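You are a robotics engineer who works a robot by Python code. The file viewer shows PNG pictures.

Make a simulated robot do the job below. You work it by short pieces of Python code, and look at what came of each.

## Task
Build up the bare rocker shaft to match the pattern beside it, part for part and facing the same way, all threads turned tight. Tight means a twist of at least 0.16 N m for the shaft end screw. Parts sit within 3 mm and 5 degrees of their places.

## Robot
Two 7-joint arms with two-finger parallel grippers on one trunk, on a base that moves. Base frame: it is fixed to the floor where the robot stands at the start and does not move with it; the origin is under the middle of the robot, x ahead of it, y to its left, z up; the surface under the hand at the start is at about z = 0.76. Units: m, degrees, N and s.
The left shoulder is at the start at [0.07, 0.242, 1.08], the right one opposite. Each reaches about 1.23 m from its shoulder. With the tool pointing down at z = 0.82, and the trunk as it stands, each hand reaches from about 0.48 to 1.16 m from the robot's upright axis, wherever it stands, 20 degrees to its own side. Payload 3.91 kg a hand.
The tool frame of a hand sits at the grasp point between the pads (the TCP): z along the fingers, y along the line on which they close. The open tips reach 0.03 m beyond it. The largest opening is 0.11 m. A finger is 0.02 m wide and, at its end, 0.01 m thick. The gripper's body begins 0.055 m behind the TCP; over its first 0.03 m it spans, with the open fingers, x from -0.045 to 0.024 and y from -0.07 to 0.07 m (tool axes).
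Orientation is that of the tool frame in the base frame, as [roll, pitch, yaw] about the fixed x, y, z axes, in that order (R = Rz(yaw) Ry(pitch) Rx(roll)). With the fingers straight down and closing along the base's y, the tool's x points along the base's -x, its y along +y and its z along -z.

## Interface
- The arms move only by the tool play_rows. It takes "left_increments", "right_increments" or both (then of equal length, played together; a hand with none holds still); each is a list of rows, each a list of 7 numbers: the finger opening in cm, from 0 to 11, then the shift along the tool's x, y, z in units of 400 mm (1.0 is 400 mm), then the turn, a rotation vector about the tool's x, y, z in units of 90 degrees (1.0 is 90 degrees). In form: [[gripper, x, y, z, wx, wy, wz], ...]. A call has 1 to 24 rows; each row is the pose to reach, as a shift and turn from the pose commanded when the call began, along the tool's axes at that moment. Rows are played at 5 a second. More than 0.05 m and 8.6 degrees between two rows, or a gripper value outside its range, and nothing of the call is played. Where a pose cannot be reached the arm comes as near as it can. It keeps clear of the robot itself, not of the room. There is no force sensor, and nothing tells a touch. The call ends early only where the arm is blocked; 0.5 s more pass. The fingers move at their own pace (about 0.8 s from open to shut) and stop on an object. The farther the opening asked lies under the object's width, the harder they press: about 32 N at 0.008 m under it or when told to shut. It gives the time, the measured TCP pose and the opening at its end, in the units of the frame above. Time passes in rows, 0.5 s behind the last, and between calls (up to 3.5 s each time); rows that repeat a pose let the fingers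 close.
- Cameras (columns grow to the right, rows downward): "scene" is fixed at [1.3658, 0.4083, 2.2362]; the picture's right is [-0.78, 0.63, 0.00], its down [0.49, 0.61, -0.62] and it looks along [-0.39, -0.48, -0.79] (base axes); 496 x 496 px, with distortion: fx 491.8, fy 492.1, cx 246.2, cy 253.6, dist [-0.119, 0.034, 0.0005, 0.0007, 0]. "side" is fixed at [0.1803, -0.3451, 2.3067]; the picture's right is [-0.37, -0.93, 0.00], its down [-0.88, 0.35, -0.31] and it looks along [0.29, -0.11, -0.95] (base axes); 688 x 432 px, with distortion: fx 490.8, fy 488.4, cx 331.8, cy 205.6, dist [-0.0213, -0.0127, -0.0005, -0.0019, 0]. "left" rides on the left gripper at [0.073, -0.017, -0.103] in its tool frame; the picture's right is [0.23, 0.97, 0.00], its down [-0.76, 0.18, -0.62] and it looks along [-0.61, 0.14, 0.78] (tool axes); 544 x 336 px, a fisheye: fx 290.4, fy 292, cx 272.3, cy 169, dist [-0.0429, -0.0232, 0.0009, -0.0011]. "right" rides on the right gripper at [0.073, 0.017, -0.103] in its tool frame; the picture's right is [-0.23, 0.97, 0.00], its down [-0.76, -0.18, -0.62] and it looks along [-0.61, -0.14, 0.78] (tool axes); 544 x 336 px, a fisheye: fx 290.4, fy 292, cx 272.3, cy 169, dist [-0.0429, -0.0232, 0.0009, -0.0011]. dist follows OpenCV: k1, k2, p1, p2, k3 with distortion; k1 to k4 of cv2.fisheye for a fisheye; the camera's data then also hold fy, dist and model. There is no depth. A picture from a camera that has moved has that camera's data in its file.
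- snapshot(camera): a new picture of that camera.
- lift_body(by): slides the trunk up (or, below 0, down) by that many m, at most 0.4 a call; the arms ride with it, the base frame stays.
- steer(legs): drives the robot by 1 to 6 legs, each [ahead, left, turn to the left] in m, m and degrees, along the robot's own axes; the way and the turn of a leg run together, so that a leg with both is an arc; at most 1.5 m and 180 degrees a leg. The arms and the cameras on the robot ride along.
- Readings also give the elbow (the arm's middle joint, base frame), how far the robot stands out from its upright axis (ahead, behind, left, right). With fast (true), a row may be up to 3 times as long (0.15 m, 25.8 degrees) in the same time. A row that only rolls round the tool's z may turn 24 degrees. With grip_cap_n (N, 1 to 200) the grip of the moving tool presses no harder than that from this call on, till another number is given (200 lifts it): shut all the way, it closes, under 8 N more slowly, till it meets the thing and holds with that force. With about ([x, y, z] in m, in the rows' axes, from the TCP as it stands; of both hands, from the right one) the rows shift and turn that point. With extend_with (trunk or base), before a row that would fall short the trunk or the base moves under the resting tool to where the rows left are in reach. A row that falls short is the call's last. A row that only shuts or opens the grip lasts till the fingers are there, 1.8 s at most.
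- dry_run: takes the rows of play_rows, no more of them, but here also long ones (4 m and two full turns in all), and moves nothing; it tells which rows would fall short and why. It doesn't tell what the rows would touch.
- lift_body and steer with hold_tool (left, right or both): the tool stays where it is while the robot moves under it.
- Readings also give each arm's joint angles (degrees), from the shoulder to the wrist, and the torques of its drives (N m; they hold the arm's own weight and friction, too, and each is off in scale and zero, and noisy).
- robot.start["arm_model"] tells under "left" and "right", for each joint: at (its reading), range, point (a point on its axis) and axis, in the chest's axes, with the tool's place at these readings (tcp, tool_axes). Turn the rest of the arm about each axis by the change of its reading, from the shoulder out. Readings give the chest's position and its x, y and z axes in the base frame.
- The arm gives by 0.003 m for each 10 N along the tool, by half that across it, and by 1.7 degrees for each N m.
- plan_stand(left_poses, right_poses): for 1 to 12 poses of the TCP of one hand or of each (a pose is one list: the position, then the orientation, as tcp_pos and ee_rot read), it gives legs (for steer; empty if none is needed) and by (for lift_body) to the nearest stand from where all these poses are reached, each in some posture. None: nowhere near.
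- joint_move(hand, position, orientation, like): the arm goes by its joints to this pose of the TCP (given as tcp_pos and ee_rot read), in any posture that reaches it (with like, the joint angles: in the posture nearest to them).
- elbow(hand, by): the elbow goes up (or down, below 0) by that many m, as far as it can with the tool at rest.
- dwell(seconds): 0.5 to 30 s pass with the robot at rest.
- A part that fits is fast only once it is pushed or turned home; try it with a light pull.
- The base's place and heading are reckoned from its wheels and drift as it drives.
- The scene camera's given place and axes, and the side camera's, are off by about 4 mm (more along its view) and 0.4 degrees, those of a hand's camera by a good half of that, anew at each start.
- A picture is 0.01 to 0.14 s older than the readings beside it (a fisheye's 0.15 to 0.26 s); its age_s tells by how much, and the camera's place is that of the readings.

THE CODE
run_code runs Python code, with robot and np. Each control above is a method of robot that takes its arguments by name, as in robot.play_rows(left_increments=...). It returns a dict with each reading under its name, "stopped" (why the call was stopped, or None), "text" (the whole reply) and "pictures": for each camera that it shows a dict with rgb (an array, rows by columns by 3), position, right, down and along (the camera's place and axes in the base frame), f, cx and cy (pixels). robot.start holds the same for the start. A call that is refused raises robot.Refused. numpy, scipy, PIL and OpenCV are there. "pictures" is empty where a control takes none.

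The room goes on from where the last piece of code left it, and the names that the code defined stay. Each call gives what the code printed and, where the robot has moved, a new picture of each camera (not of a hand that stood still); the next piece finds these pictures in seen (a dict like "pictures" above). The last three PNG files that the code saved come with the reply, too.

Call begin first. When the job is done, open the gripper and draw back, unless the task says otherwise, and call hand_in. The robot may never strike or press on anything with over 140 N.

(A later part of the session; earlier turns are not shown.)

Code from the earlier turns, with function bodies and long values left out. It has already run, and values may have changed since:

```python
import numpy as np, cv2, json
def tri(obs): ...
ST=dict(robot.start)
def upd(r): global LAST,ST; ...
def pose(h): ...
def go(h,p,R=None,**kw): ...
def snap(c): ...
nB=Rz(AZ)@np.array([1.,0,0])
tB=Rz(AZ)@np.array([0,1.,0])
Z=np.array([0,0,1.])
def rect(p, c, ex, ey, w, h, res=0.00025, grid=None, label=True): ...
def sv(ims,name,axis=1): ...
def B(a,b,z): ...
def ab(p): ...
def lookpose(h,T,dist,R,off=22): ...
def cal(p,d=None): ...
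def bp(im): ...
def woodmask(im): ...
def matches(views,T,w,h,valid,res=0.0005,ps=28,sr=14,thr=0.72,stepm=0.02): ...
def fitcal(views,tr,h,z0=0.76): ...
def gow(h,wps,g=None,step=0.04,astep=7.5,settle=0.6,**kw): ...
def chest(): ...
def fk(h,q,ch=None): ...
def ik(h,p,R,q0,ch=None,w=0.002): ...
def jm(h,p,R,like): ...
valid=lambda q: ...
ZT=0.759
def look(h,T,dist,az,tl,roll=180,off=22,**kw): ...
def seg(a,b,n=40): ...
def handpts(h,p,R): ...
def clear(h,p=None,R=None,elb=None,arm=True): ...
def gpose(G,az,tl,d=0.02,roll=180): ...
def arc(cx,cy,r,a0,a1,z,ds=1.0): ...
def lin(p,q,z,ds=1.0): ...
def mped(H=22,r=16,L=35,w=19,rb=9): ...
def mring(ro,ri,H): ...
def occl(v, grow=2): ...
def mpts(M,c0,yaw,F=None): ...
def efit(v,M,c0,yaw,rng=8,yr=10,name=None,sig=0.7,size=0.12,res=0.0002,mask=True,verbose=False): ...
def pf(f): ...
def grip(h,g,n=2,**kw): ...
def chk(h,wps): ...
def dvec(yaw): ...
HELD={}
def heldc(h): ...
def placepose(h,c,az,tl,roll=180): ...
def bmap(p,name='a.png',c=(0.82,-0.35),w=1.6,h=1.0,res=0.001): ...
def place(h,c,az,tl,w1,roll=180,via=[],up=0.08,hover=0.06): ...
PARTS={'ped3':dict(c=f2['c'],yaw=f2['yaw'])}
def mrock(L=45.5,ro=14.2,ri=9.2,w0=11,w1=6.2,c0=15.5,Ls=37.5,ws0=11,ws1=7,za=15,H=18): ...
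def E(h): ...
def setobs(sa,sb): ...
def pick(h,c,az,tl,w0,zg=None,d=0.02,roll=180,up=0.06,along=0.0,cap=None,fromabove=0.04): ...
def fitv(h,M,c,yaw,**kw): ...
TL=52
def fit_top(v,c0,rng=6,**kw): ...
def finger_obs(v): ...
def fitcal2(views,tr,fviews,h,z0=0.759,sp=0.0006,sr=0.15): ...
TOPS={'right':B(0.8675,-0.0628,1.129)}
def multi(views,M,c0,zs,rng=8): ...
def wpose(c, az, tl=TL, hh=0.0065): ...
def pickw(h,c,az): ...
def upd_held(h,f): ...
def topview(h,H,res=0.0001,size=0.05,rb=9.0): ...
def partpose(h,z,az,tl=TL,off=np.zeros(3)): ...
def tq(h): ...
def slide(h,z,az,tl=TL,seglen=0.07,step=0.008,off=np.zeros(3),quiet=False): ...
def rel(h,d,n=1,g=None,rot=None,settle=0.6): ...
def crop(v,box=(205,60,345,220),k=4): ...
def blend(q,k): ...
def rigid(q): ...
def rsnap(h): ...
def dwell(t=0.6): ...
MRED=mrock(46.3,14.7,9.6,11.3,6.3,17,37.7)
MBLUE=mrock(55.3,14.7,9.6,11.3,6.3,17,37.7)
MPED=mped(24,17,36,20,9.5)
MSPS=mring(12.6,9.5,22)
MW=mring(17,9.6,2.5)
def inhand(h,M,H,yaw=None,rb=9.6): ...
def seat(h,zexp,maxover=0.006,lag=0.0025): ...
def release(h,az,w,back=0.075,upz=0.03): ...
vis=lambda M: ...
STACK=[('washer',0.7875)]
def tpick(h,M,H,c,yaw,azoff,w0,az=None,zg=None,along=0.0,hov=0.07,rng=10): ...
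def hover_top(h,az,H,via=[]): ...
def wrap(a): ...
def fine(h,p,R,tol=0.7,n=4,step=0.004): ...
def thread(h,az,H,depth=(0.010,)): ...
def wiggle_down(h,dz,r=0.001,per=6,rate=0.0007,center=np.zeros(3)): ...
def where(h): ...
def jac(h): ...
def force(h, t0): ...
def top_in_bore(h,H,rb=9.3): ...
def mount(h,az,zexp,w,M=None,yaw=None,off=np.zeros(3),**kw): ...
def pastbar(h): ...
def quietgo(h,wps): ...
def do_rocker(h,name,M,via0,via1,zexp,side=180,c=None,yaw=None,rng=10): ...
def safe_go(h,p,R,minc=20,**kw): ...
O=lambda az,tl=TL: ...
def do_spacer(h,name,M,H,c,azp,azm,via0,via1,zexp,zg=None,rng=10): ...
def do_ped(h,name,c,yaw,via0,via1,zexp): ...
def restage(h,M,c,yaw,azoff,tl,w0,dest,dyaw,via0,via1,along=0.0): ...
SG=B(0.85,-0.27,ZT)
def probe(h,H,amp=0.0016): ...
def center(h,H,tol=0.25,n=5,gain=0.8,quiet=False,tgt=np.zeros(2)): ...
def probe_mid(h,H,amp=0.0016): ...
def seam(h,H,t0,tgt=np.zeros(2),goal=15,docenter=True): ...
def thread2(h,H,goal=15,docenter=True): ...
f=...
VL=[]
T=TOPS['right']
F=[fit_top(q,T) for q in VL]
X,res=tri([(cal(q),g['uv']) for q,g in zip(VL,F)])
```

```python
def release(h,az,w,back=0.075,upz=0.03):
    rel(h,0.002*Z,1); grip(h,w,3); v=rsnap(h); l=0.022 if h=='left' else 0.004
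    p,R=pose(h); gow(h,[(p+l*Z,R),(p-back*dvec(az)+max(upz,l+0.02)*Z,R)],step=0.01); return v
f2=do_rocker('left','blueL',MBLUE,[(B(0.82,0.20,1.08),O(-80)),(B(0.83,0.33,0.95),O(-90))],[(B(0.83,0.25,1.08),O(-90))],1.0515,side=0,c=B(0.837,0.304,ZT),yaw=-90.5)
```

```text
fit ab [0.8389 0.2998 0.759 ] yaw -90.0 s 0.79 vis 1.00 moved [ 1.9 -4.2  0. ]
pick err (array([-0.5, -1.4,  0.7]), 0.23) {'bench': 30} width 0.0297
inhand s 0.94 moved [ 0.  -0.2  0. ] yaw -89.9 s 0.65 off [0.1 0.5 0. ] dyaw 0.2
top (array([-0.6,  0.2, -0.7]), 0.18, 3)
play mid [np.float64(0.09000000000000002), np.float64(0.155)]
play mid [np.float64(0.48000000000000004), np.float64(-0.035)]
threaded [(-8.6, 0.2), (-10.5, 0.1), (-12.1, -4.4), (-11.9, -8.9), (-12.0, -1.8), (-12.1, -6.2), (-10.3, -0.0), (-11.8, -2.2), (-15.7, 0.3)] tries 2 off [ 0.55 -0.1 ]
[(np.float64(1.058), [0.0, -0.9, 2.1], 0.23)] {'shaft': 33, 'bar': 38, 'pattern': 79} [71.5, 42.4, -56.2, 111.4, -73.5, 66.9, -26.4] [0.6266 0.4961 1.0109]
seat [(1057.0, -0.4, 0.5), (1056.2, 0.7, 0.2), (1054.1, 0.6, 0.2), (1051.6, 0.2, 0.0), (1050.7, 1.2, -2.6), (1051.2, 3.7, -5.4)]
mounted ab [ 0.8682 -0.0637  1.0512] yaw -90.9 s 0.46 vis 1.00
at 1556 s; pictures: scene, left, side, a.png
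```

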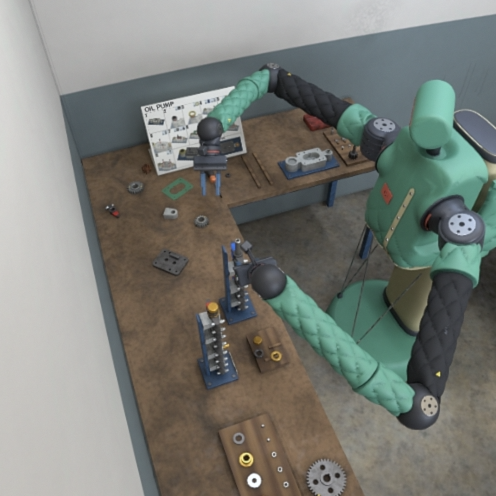

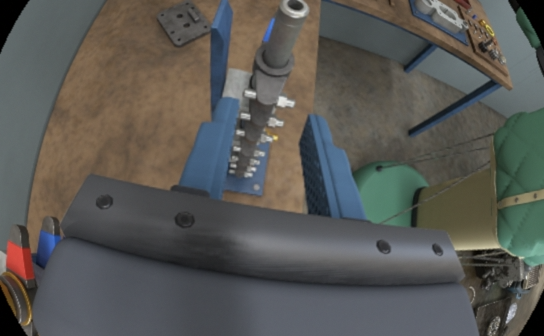

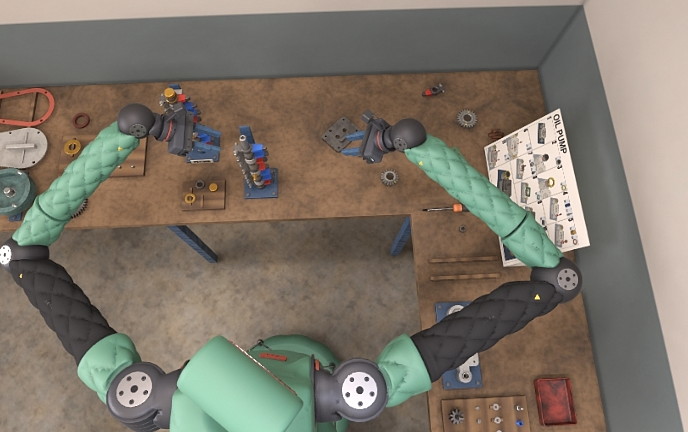

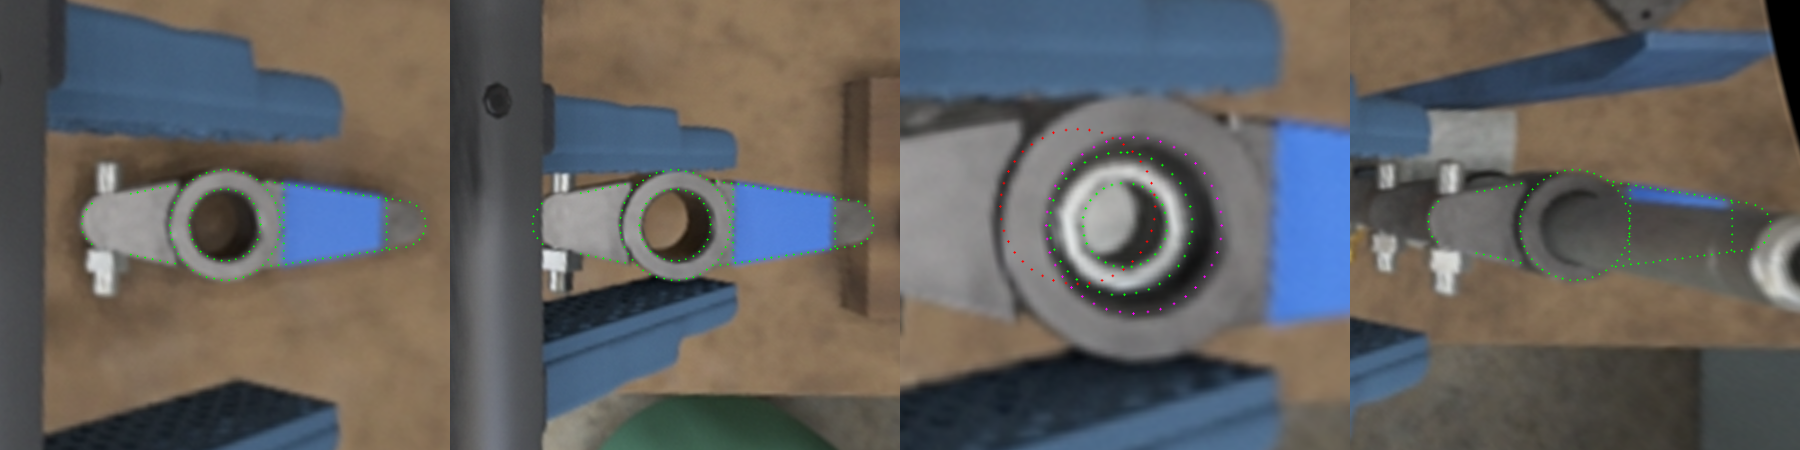

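```python
safe_go('left',B(0.82,0.30,1.10),O(-80,60))
S2_=B(1.0,-0.225,ZT)
f=restage('right',MPED,PARTS['ped3']['c'],-29.5,0,10,5.4,S2_,40,[(B(0.95,-0.52,0.95),O(-10,15))],[(B(0.98,-0.35,0.88),O(20,10))],along=0.004)
f2=do_ped('right','ped3',S2_,40,[],[(B(0.92,-0.26,1.0),O(30)),(B(0.80,-0.24,1.14),O(10))],1.0692)
```

```text
fit ab [ 0.9683 -0.5737  0.759 ] yaw -29.0 s 0.98 vis 1.00 moved [0.7 1.5 0. ]
pick err (array([-1.4, -2.6, -1.2]), 0.05) {'bench': 81} width 0.0355
hover {}
down (array([ 1.1, -1.7,  0.7]), 0.1) [85.2, 37.7, -98.4, 93.2, -97.7, 68.9, 16.7]
fit ab [ 1.0028 -0.2228  0.759 ] yaw 40.4 s 0.98 vis 1.00 moved [2.8 2.2 0. ]
pick err (array([-0.1, -1.3, -0.6]), 0.08) {'bench': 29} width 0.0352
inhand s 0.92 moved [-0.8 -0.4  0. ] yaw 40.2 s 0.82 off [ 0.  -0.1  0. ] dyaw -0.3
top (array([0.2, 0.2, 0.3]), 0.1, 1)
play mid [np.float64(0.31000000000000005), np.float64(0.66)]
play mid [np.float64(0.595), np.float64(0.43)]
threaded [(-8.6, -1.2), (-10.7, -0.1), (-11.4, -3.5), (-11.4, -9.2), (-11.6, -1.3), (-11.5, -4.8), (-11.7, -9.9), (-11.1, -4.1), (-15.0, 1.0)] tries 2 off [ 0.15 -0.25]
bar [(-20.0, -1.6), (-23.6, -0.9), (-30.1, -0.9), (-34.8, -0.1), (-39.4, 0.0)]
[(np.float64(1.076), [1.1, 0.3, -0.2], 0.19)] {'shaft': 44, 'bar': 91} [101.0, 29.8, -89.9, 124.8, -131.4, 93.2, 93.9] [ 0.6915 -0.568   1.2277]
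seat [(1073.9, -0.7, -0.3), (1071.1, -1.5, -0.4), (1070.5, -0.1, 0.1), (1069.6, 1.1, -1.3), (1068.8, 2.3, -4.7)]
mounted ab [ 0.868  -0.0642  1.0688] yaw -1.0 s 0.84 vis 1.00
at 1661 s; pictures: scene, right, left, side, a.png
```

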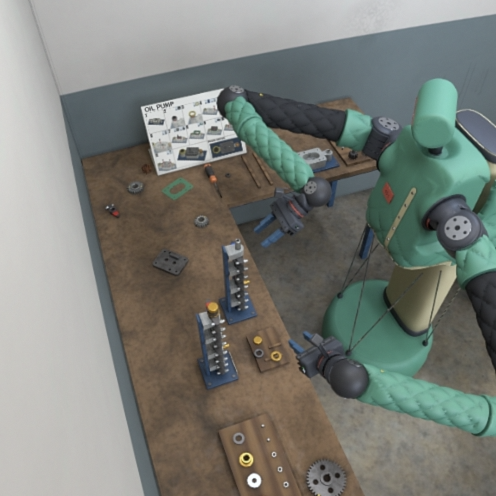

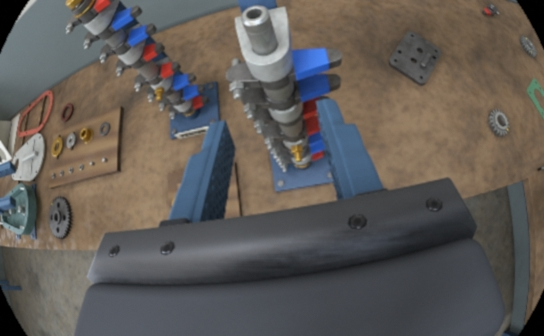

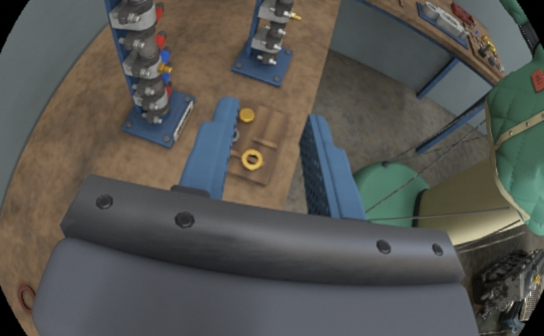

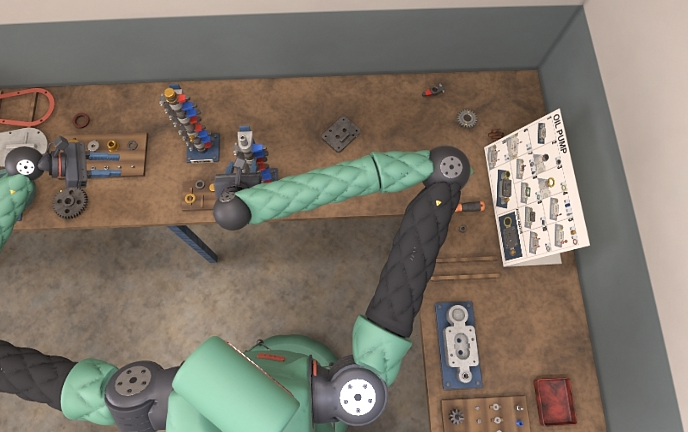

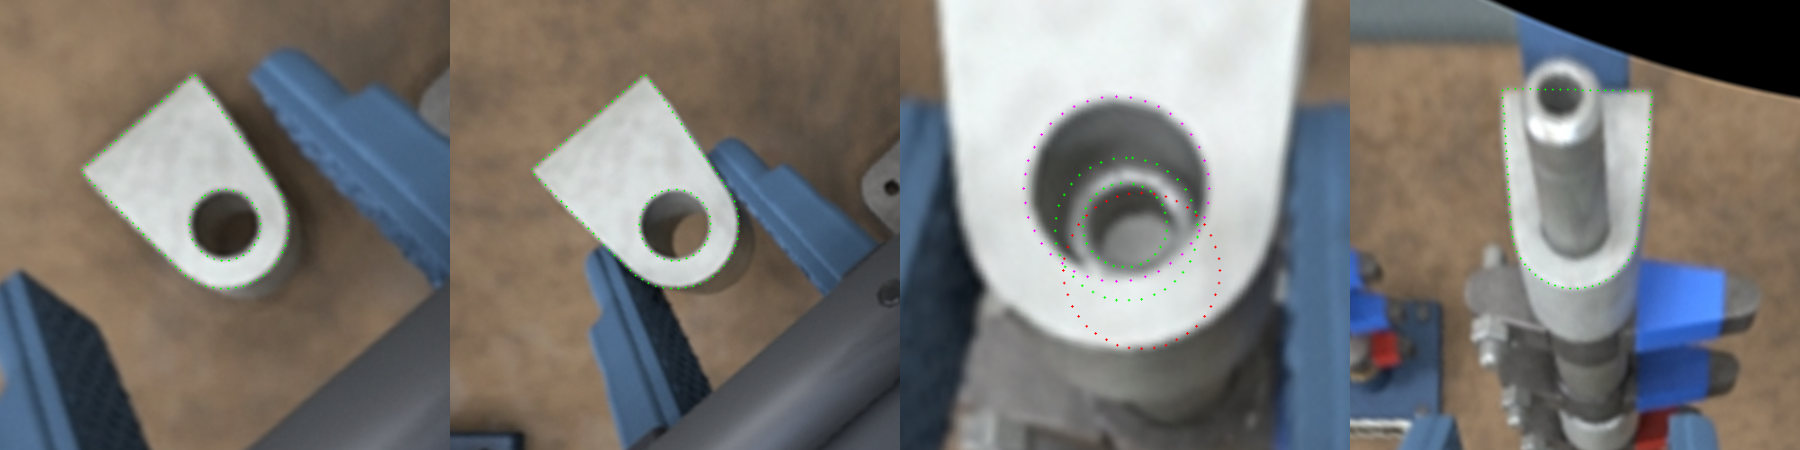

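```python
f2=do_rocker('right','red1',MRED,[(B(0.78,-0.24,1.14),O(10)),(B(1.0,-0.50,1.0),O(-25,45)),(B(1.15,-0.64,0.93),O(-65))],[(B(1.10,-0.58,0.95),O(-40)),(B(0.98,-0.42,1.05),O(30)),(B(0.88,-0.27,1.15),O(85))],1.093,c=B(1.2,-0.687,ZT),yaw=110,rng=12)
```

```text
fit ab [ 1.1992 -0.6883  0.759 ] yaw 108.4 s 0.63 vis 0.96 moved [-0.8 -1.3  0. ]
pick err (array([-0.2, -0.2,  0.8]), 0.14) {'wallA': 29, 'bench': 30} width 0.0294
inhand s 0.67 moved [-1.1  1.1  0. ] yaw 106.4 s 0.45 off [ 0.1 -0.8  0. ] dyaw 178.2
top (array([-0.3, -0.3, -0.7]), 0.46, 4)
threaded [(-7.6, -0.3), (-10.0, -0.4), (-11.7, -1.8), (-15.1, 0.9)] tries 0 off [ 0.2  -0.45]
[(np.float64(1.1), [0.2, -0.5, 1.1], 0.34)] {'shaft': 61, 'bar': 65} [96.4, 43.0, -85.6, 109.8, -57.8, 49.7, -32.6] [ 0.6347 -0.671   1.1923]
seat [(1099.8, 0.7, 0.1), (1097.8, 0.7, 0.9), (1095.6, 0.5, 1.6), (1093.5, 0.4, -0.1), (1093.4, 2.3, -2.1), (1093.6, 4.5, -5.2)]
mounted ab [ 0.8669 -0.0638  1.0936] yaw -89.0 s 0.70 vis 1.00
at 1723 s; pictures: scene, right, side, a.png
```

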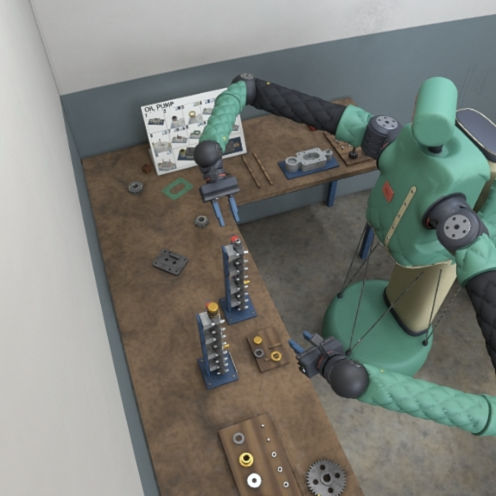

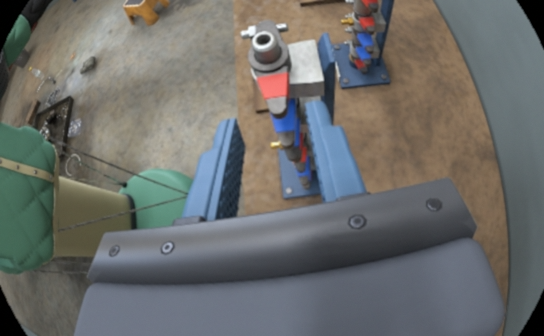

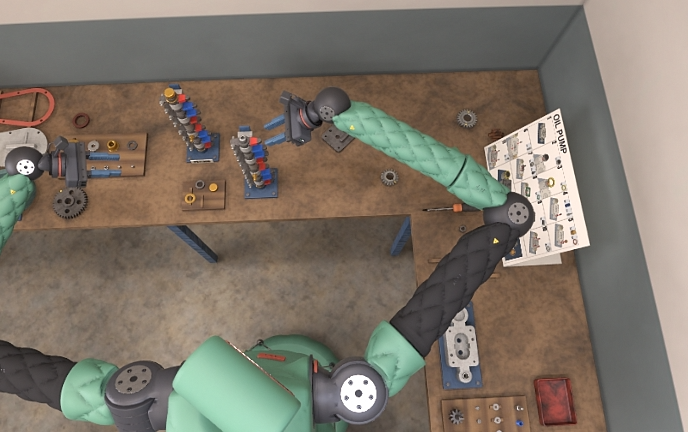

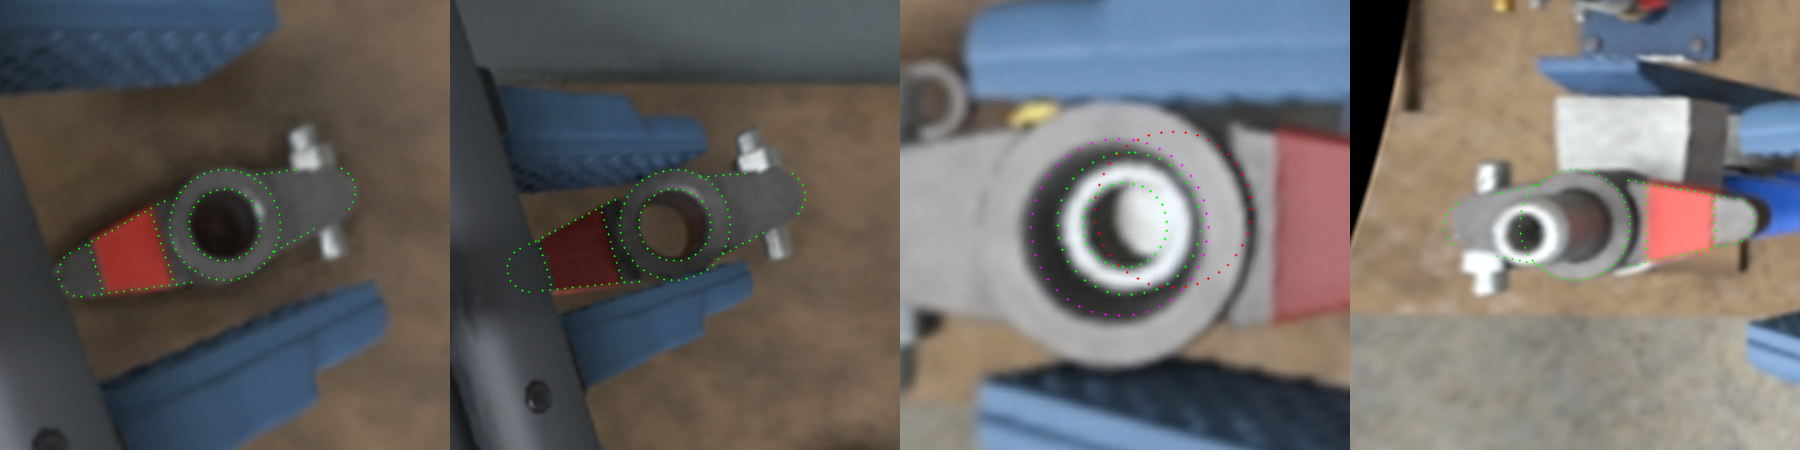

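```python
AX=B(0.8677,-0.064,0)
def sideviews(h,ax,specs,az):
    out=[]
    for z,tl in specs:
        p=ax+z*Z-0.115*dvec(az)-(0.017 if h=='right' else -0.017)*np.cross(Z,dvec(az))*(-1); R=O(az,tl)
        safe_go(h,p,R,g=11); dwell(.5); out.append(rsnap(h))
    return out
safe_go('right',B(0.86,-0.22,1.13),O(90,70))
SPEC=[(1.10,92),(0.99,90),(0.88,84)]
SV=sideviews('right',AX,SPEC,90)
def strip(views,ax,ex,zs,w=0.11,hh=0.14,res=0.0002,off=np.zeros(3)): return [rect(cal(v),ax+off+z*Z,ex,Z,w,hh,res,0.01) for v,z in zip(views,zs)]
ims=strip(SV,AX,nB,[1.07,0.955,0.84],off=-0.045*tB)
for im in ims: cv2.line(im,(im.shape[1]//2,30),(im.shape[1]//2,im.shape[0]),(0,255,0),1)
sv(ims,'a.png'); print([ab(cal(v)['position']) for v in SV],E('right'))
```

```text
note [ 0.8507 -0.179   0.88  ] {'bench': 79} [52.8, 52.7, -68.4, 108.4, -30.5, 38.6, -86.0] [ 0.5071 -0.7391  0.9358]
[array([ 0.868 , -0.2883,  1.1706]), array([ 0.8677, -0.2824,  1.0657]), array([ 0.866 , -0.2779,  0.9655])] [ 0.5071 -0.7391  0.9358]
at 1732 s; pictures: scene, right, side, a.png
```

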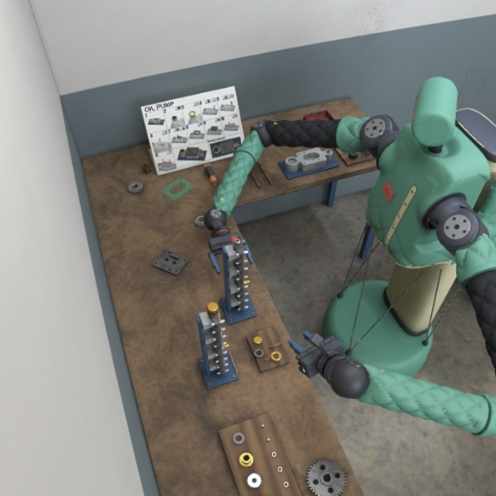

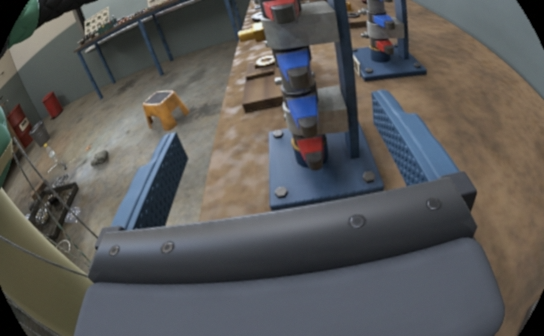

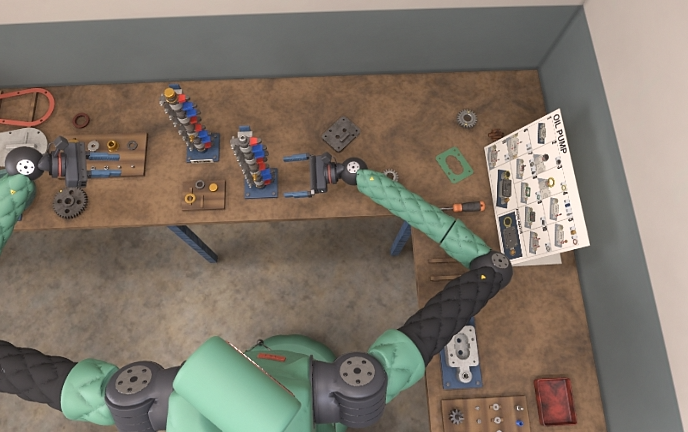

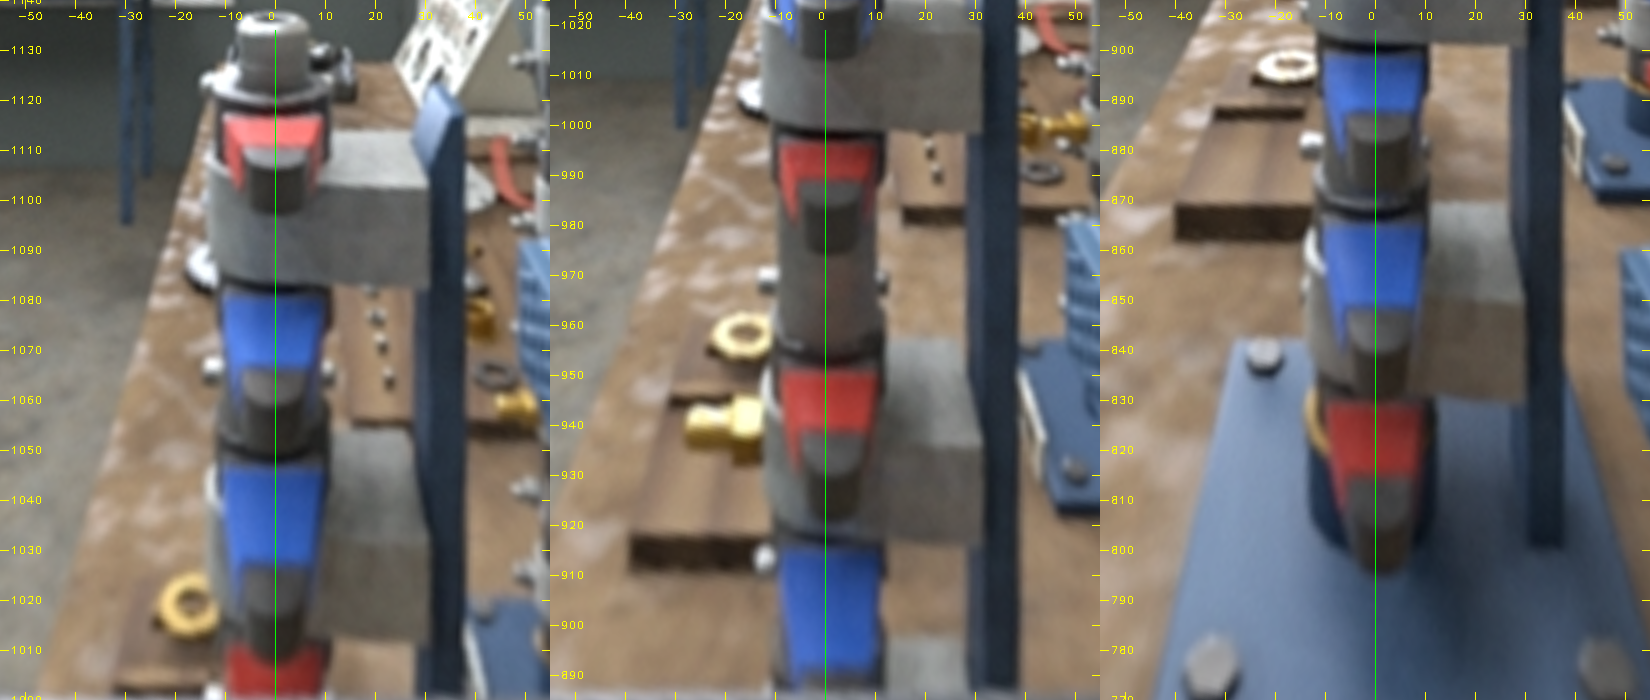

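```python
safe_go('right',B(0.85,-0.27,0.95),O(90,70)); safe_go('right',B(0.86,-0.33,1.12),O(85,60))
def wpose(c,az,tl=TL,hh=0.0065):
    R=O(az,tl); t=np.tan(np.radians(tl)); C=c+0.00125*Z-hh*Z-hh/2*(1/t-t)*dvec(az)
    return C-R@np.array([-0.01,0,0.03]),R
T2=30; cA=B(0.8258,0.1666,0.781)
p,R=wpose(cA,-35,T2)
safe_go('left',B(0.81,0.22,0.95),O(-45,T2),g=4.4); safe_go('left',p+0.045*Z,R)
f=fitv('left',MW,cA,0,yr=0)
p,R=wpose(f['c'],-35,T2); fine('left',p+0.014*Z,R,step=0.012); print(fine('left',p,R))
v0=rsnap('left'); w=grip('left',0,3); rsnap('left'); p1,R1=pose('left'); hc=R.T@(f['c']-p1); hc[1]=0; HELD['left']=dict(c=hc,R=R.T); print(w)
go('left',p1+0.06*Z,R,step=0.01)
g=fitv('left',MW,heldc('left'),0,yr=0,rng=4); upd_held('left',g)
quietgo('left',[(B(0.82,0.12,1.05),O(-70,T2)),(B(0.84,0.05,1.19),O(-90,T2))])
p,R=partpose('left',1.129+0.03,-90,T2); safe_go('left',p,R,minc=10)
p,R=partpose('left',1.129+0.003,-90,T2); print(fine('left',p,R,step=0.008))
v,im=topview('left',2.5,rb=9.6); print(top_in_bore('left',2.5)[0])
sv([cv2.resize(i,(500,500)) for i in (f['im'],g['im'],im)],'a.png')
```

```text
fit ab [0.8263 0.1662 0.781 ] yaw 0.0 s 0.99 vis 1.00 moved [ 0.5 -0.4  0. ]
(array([-0. , -0.1,  0.2]), 0.03, 1)
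0.0326
fit ab [0.8266 0.1655 0.842 ] yaw 0.0 s 0.84 vis 0.80 moved [-0.3  0.1  0. ]
(array([ 1. , -0.1,  0. ]), 0.13, 4)
[1.64 0.42]
at 1764 s; pictures: scene, right, left, side, a.png
```

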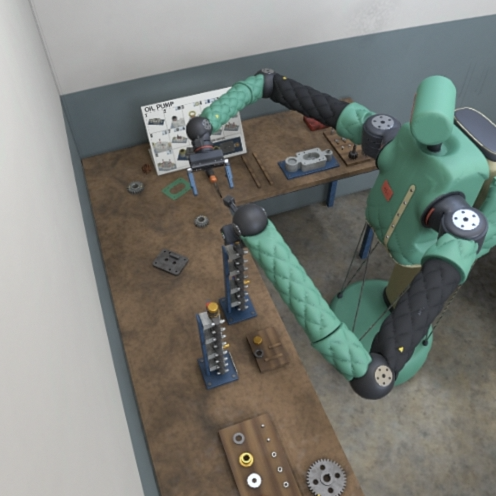

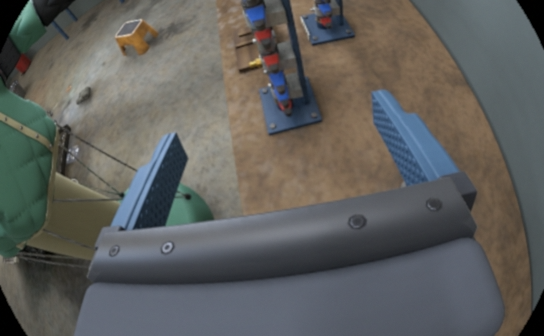

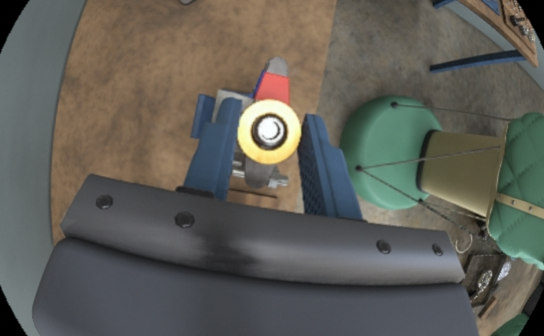

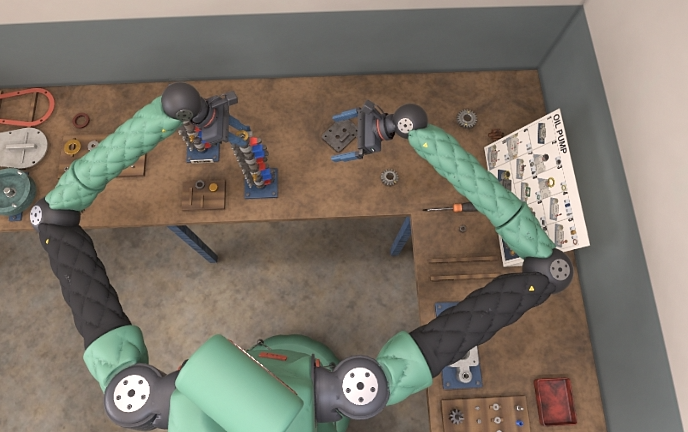

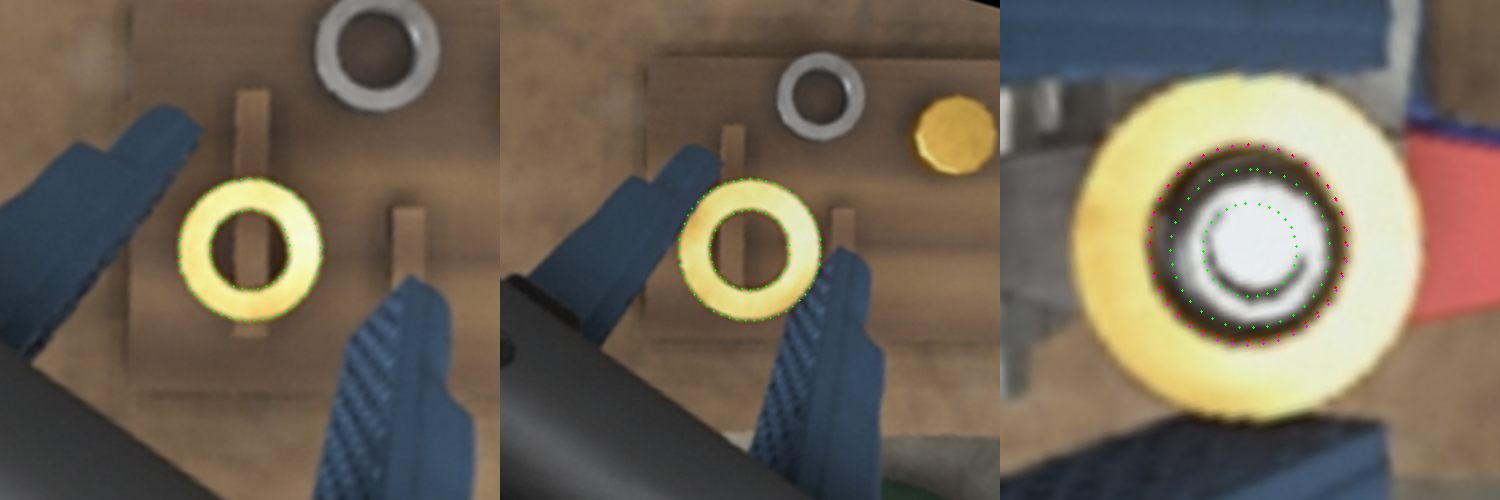

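```python
def lower_small(h,zexp,t0,step=0.002):
    log=[]
    for i in range(16):
        rel(h,-step*Z,1,settle=0.5); w=where(h); F=force(h,t0); log.append((w.tolist(),float(F[2])))
        if F[2]<-5 or heldc(h)[2]<zexp-0.003: break
    print(log); return heldc(h)[2]
rel('left',B(-0.0009,-0.0006,0),1); v,im=topview('left',2.5,rb=9.6); t0=tq('left')
z=lower_small('left',1.1115,t0); print(z)
v,im2=topview('left',2.5,rb=9.6)
Ro=O(85,100); po=lookpose('right',B(0.868,-0.064,1.12),0.27,Ro,22); safe_go('right',po,Ro); dwell(.5); vo=rsnap('right')
sv([im,im2,rect(cal(vo),B(0.8677,-0.064,1.12),nB,Z,0.075,0.0625,0.000125,0.005)],'a.png')
```

```text
[([-1.1, -0.5, 0.5], 0.1), ([0.5, -1.1, -1.0], 0.4), ([0.7, -1.2, -2.9], -0.1), ([0.2, -1.0, -4.4], 0.4), ([0.1, -0.7, -6.7], -0.4), ([0.2, -0.3, -8.1], -0.9), ([0.5, -0.6, -10.0], -0.2), ([0.6, -1.1, -12.5], -0.6), ([0.5, -0.5, -13.8], -0.9), ([0.1, -1.5, -16.9], 0.4), ([0.3, -1.5, -18.5], 0.0), ([-0.7, -0.4, -19.2], -1.2), ([-0.6, -0.4, -19.4], -6.4)]
1.109620122895079
at 1783 s; pictures: scene, right, left, side, a.png
```

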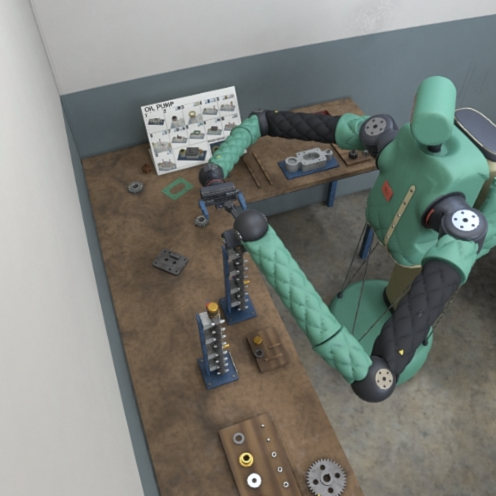

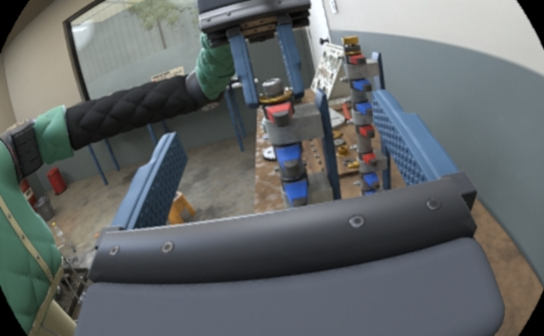

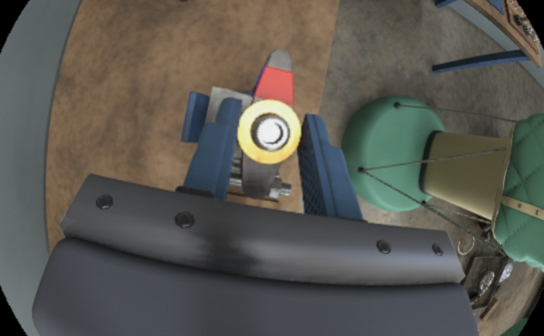

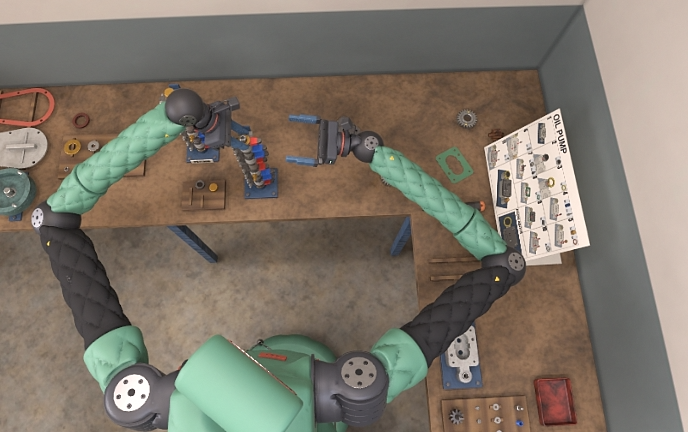

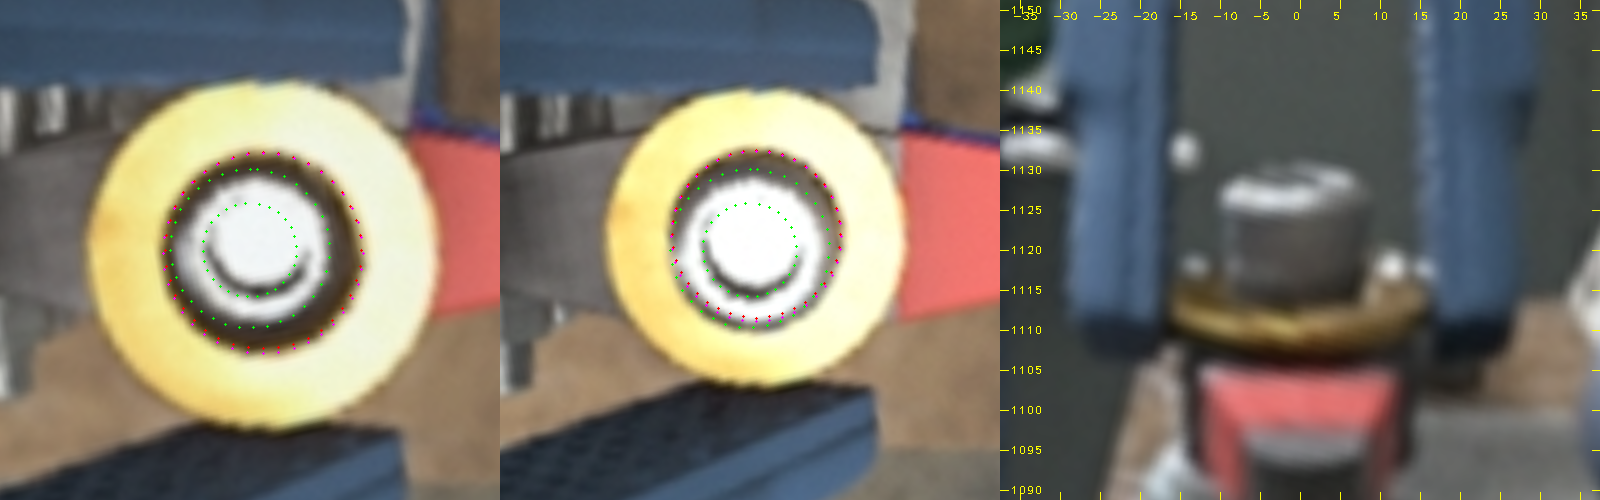

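```python
rel('left',0.0015*Z,1); grip('left',4.0,3); p,R=pose('left'); go('left',p+0.06*Z,R,step=0.012); STACK.append(('washer2',z))
MC=mring(14.3,9.5,10); cC=B(0.8744,0.1354,0.771)
quietgo('left',[(B(0.85,0.08,1.17),O(-90,T2)),(B(0.86,0.15,0.95),O(-90,T2))])
p,R=gpose(cC+0.016*Z,-90,T2); safe_go('left',p+0.05*Z,R)
f=fitv('left',MC,cC,0,yr=0)
pick('left',f['c'],-90,T2,4.0,zg=0.016,along=0.002,up=0.07,fromabove=0.03)
g=inhand('left',MC,10,rb=9.5)
quietgo('left',[(B(0.85,0.12,1.05),O(-90,T2)),(B(0.85,0.05,1.19),O(-90,T2))])
p,R=partpose('left',1.129+0.03,-90,T2); safe_go('left',p,R,minc=10)
p,R=partpose('left',1.129+0.003,-90,T2); print(fine('left',p,R,step=0.008))
v,im=topview('left',10,rb=9.5); vo=rsnap('right')
sv([cv2.resize(i,(500,500)) for i in (g['im'],im)]+[rect(cal(vo),B(0.8677,-0.064,1.125),nB,Z,0.075,0.0625,0.000125,0.005)],'a.png')
```

```text
fit ab [0.8742 0.1357 0.771 ] yaw 0.0 s 0.95 vis 1.00 moved [-0.2  0.3  0. ]
pick err (array([-1.2, -0.2,  2.9]), 0.44) {'pattern': 55, 'bench': 77} width 0.0286
inhand s 0.87 moved [-0.4  0.6  0. ]
(array([ 0.3, -0. , -0.6]), 0.15, 2)
at 1812 s; pictures: scene, left, side, a.png
```

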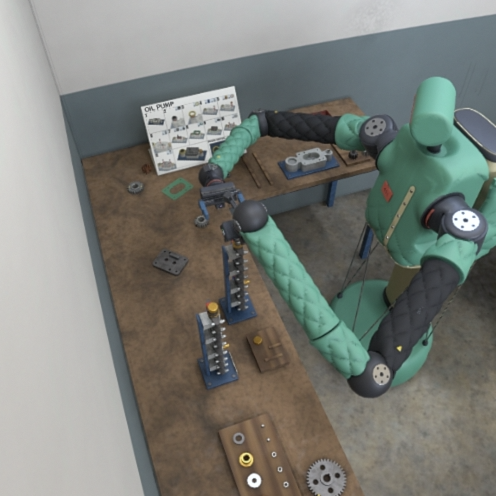

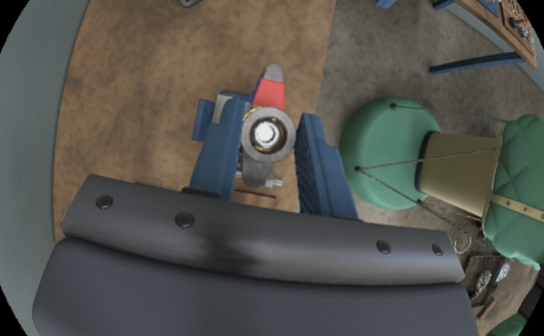

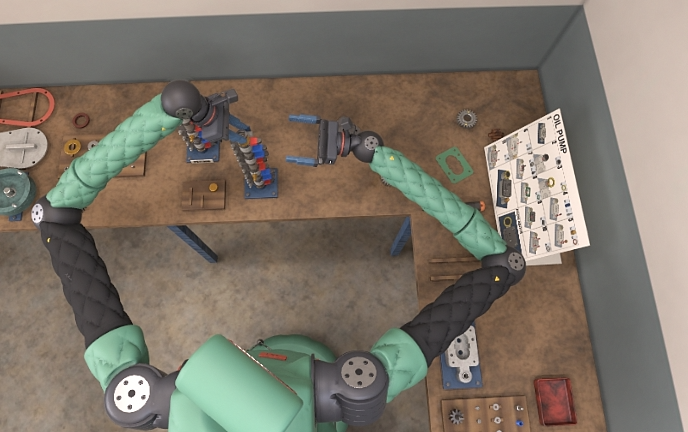

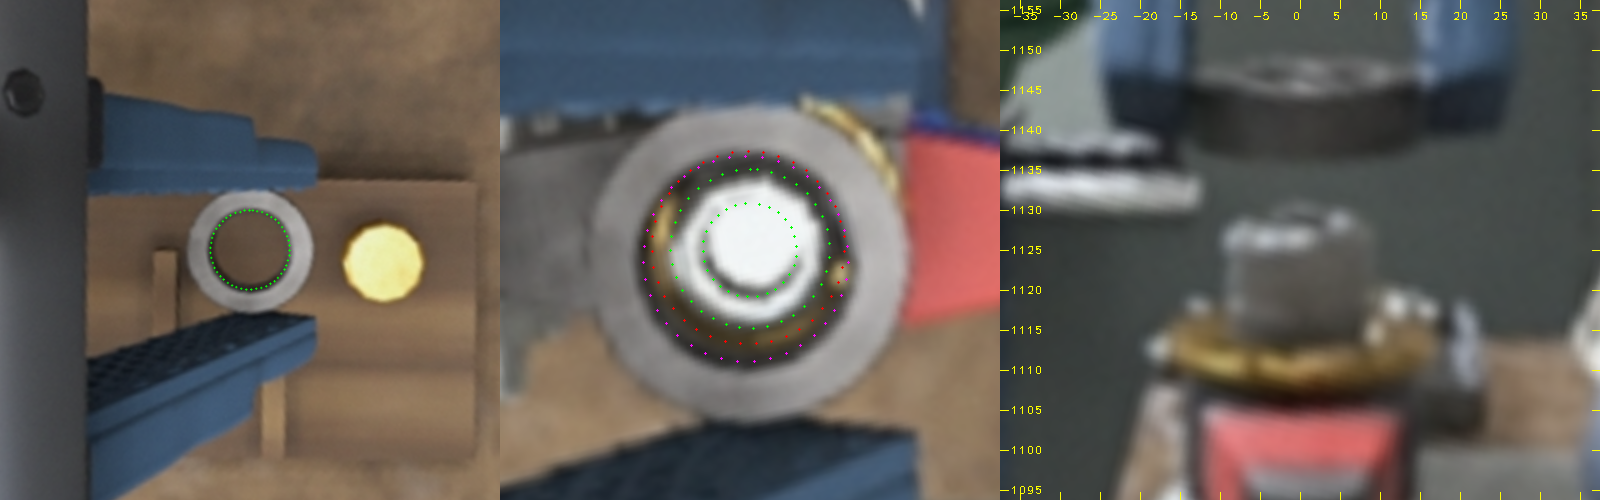

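```python
p,R=pose('left'); HELD['left']['c']=HELD['left']['c']+R.T@(0.0065*Z)
g=inhand('left',MC,8.5,rb=9.5)
p,R=partpose('left',1.129+0.002,-90,T2); print(fine('left',p,R,step=0.004,tol=0.6))
v,im=topview('left',8.5,rb=9.5); t0=tq('left')
z=lower_small('left',1.1135,t0); print(z)
v,im2=topview('left',8.5,rb=9.5); vo=rsnap('right')
sv([im,im2,rect(cal(vo),B(0.8677,-0.064,1.12),nB,Z,0.075,0.0625,0.000125,0.005)],'a.png')
```

```text
inhand s 0.96 moved [0.4 0.1 0. ]
(array([ 0.1, -0.6, -0.6]), 0.34, 4)
[([-0.8, 0.4, -0.4], 0.4), ([-0.3, 0.5, -3.5], -1.0), ([0.5, 0.5, -4.2], -1.2), ([-0.8, -0.0, -6.4], 0.8), ([-0.7, -0.5, -7.7], -0.6), ([0.1, -0.6, -10.8], 0.1), ([-0.4, 0.2, -11.3], -3.1), ([0.5, -0.6, -12.7], -4.6), ([0.5, -0.7, -12.7], -8.3)]
1.1163484755360427
at 1828 s; pictures: scene, left, side, a.png
```

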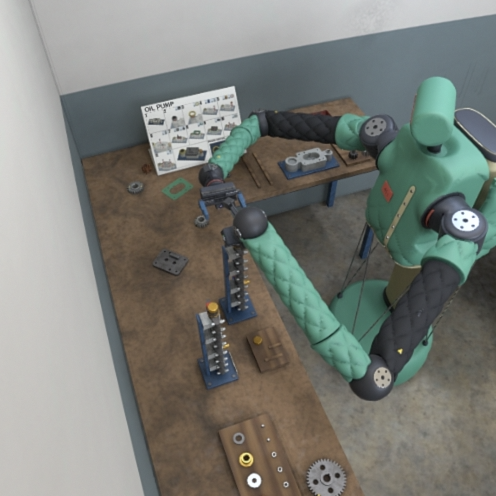

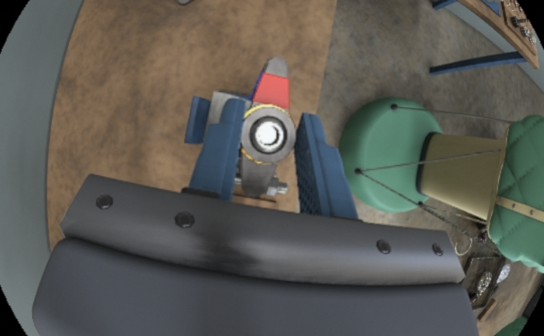

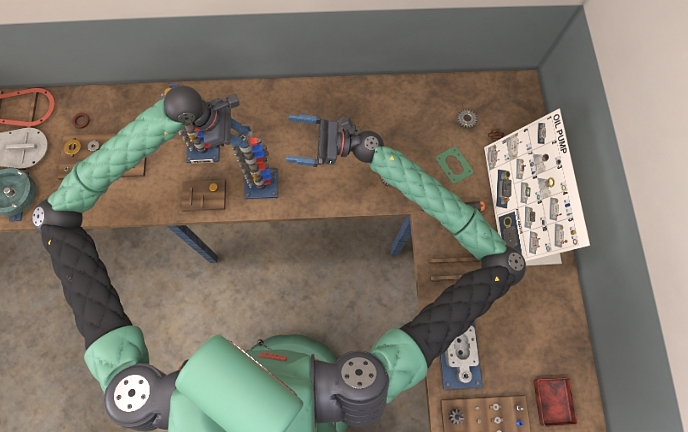

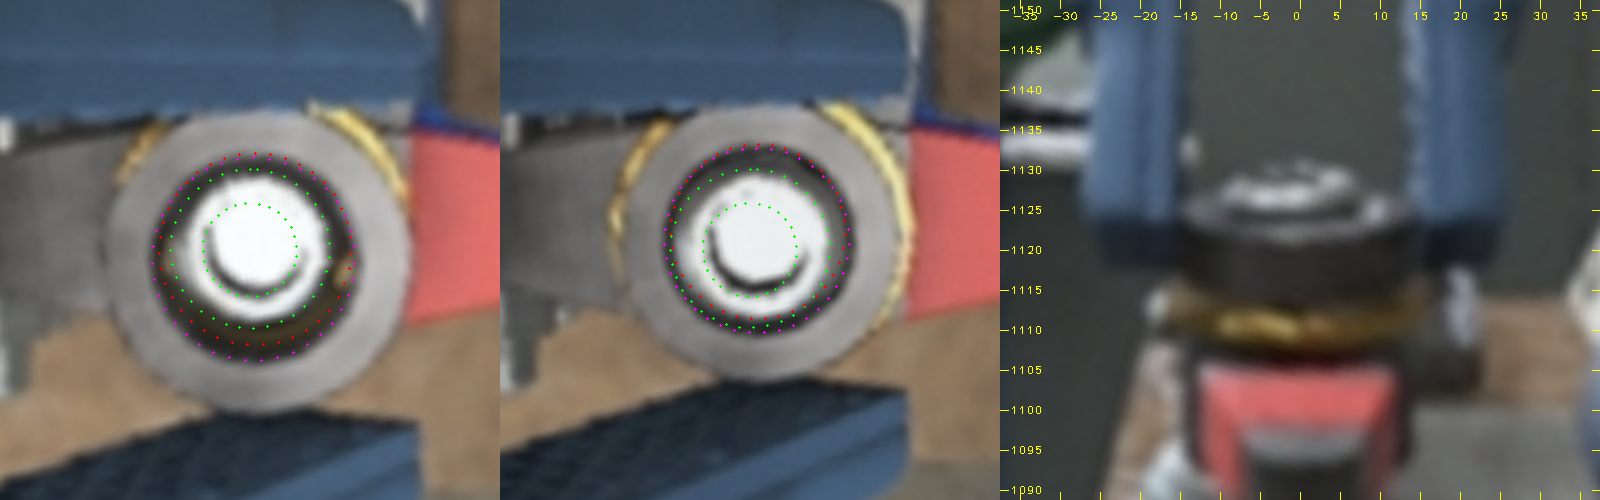

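```python
rel('left',0.005*Z,2); rel('left',B(-0.0005,0.0008,0),1)
z=lower_small('left',1.1135,t0,step=0.0015); print(z)
rel('left',0.0015*Z,1); grip('left',3.8,3); p,R=pose('left'); go('left',p+0.06*Z,R,step=0.012); STACK.append(('collar',z))
dwell(.5); vo=rsnap('right'); v=rsnap('left')
sv([rect(cal(v),TOPS['left'],-tB,nB,0.05,0.05,0.0001),rect(cal(vo),B(0.8677,-0.064,1.12),nB,Z,0.075,0.0625,0.000125,0.005)],'a.png')
```

```text
[([0.4, -0.6, -12.6], 2.1), ([0.4, 0.1, -12.8], -3.7), ([0.6, -0.2, -12.9], -8.0)]
1.1161205497878524
at 1839 s; pictures: scene, left, side, a.png
```

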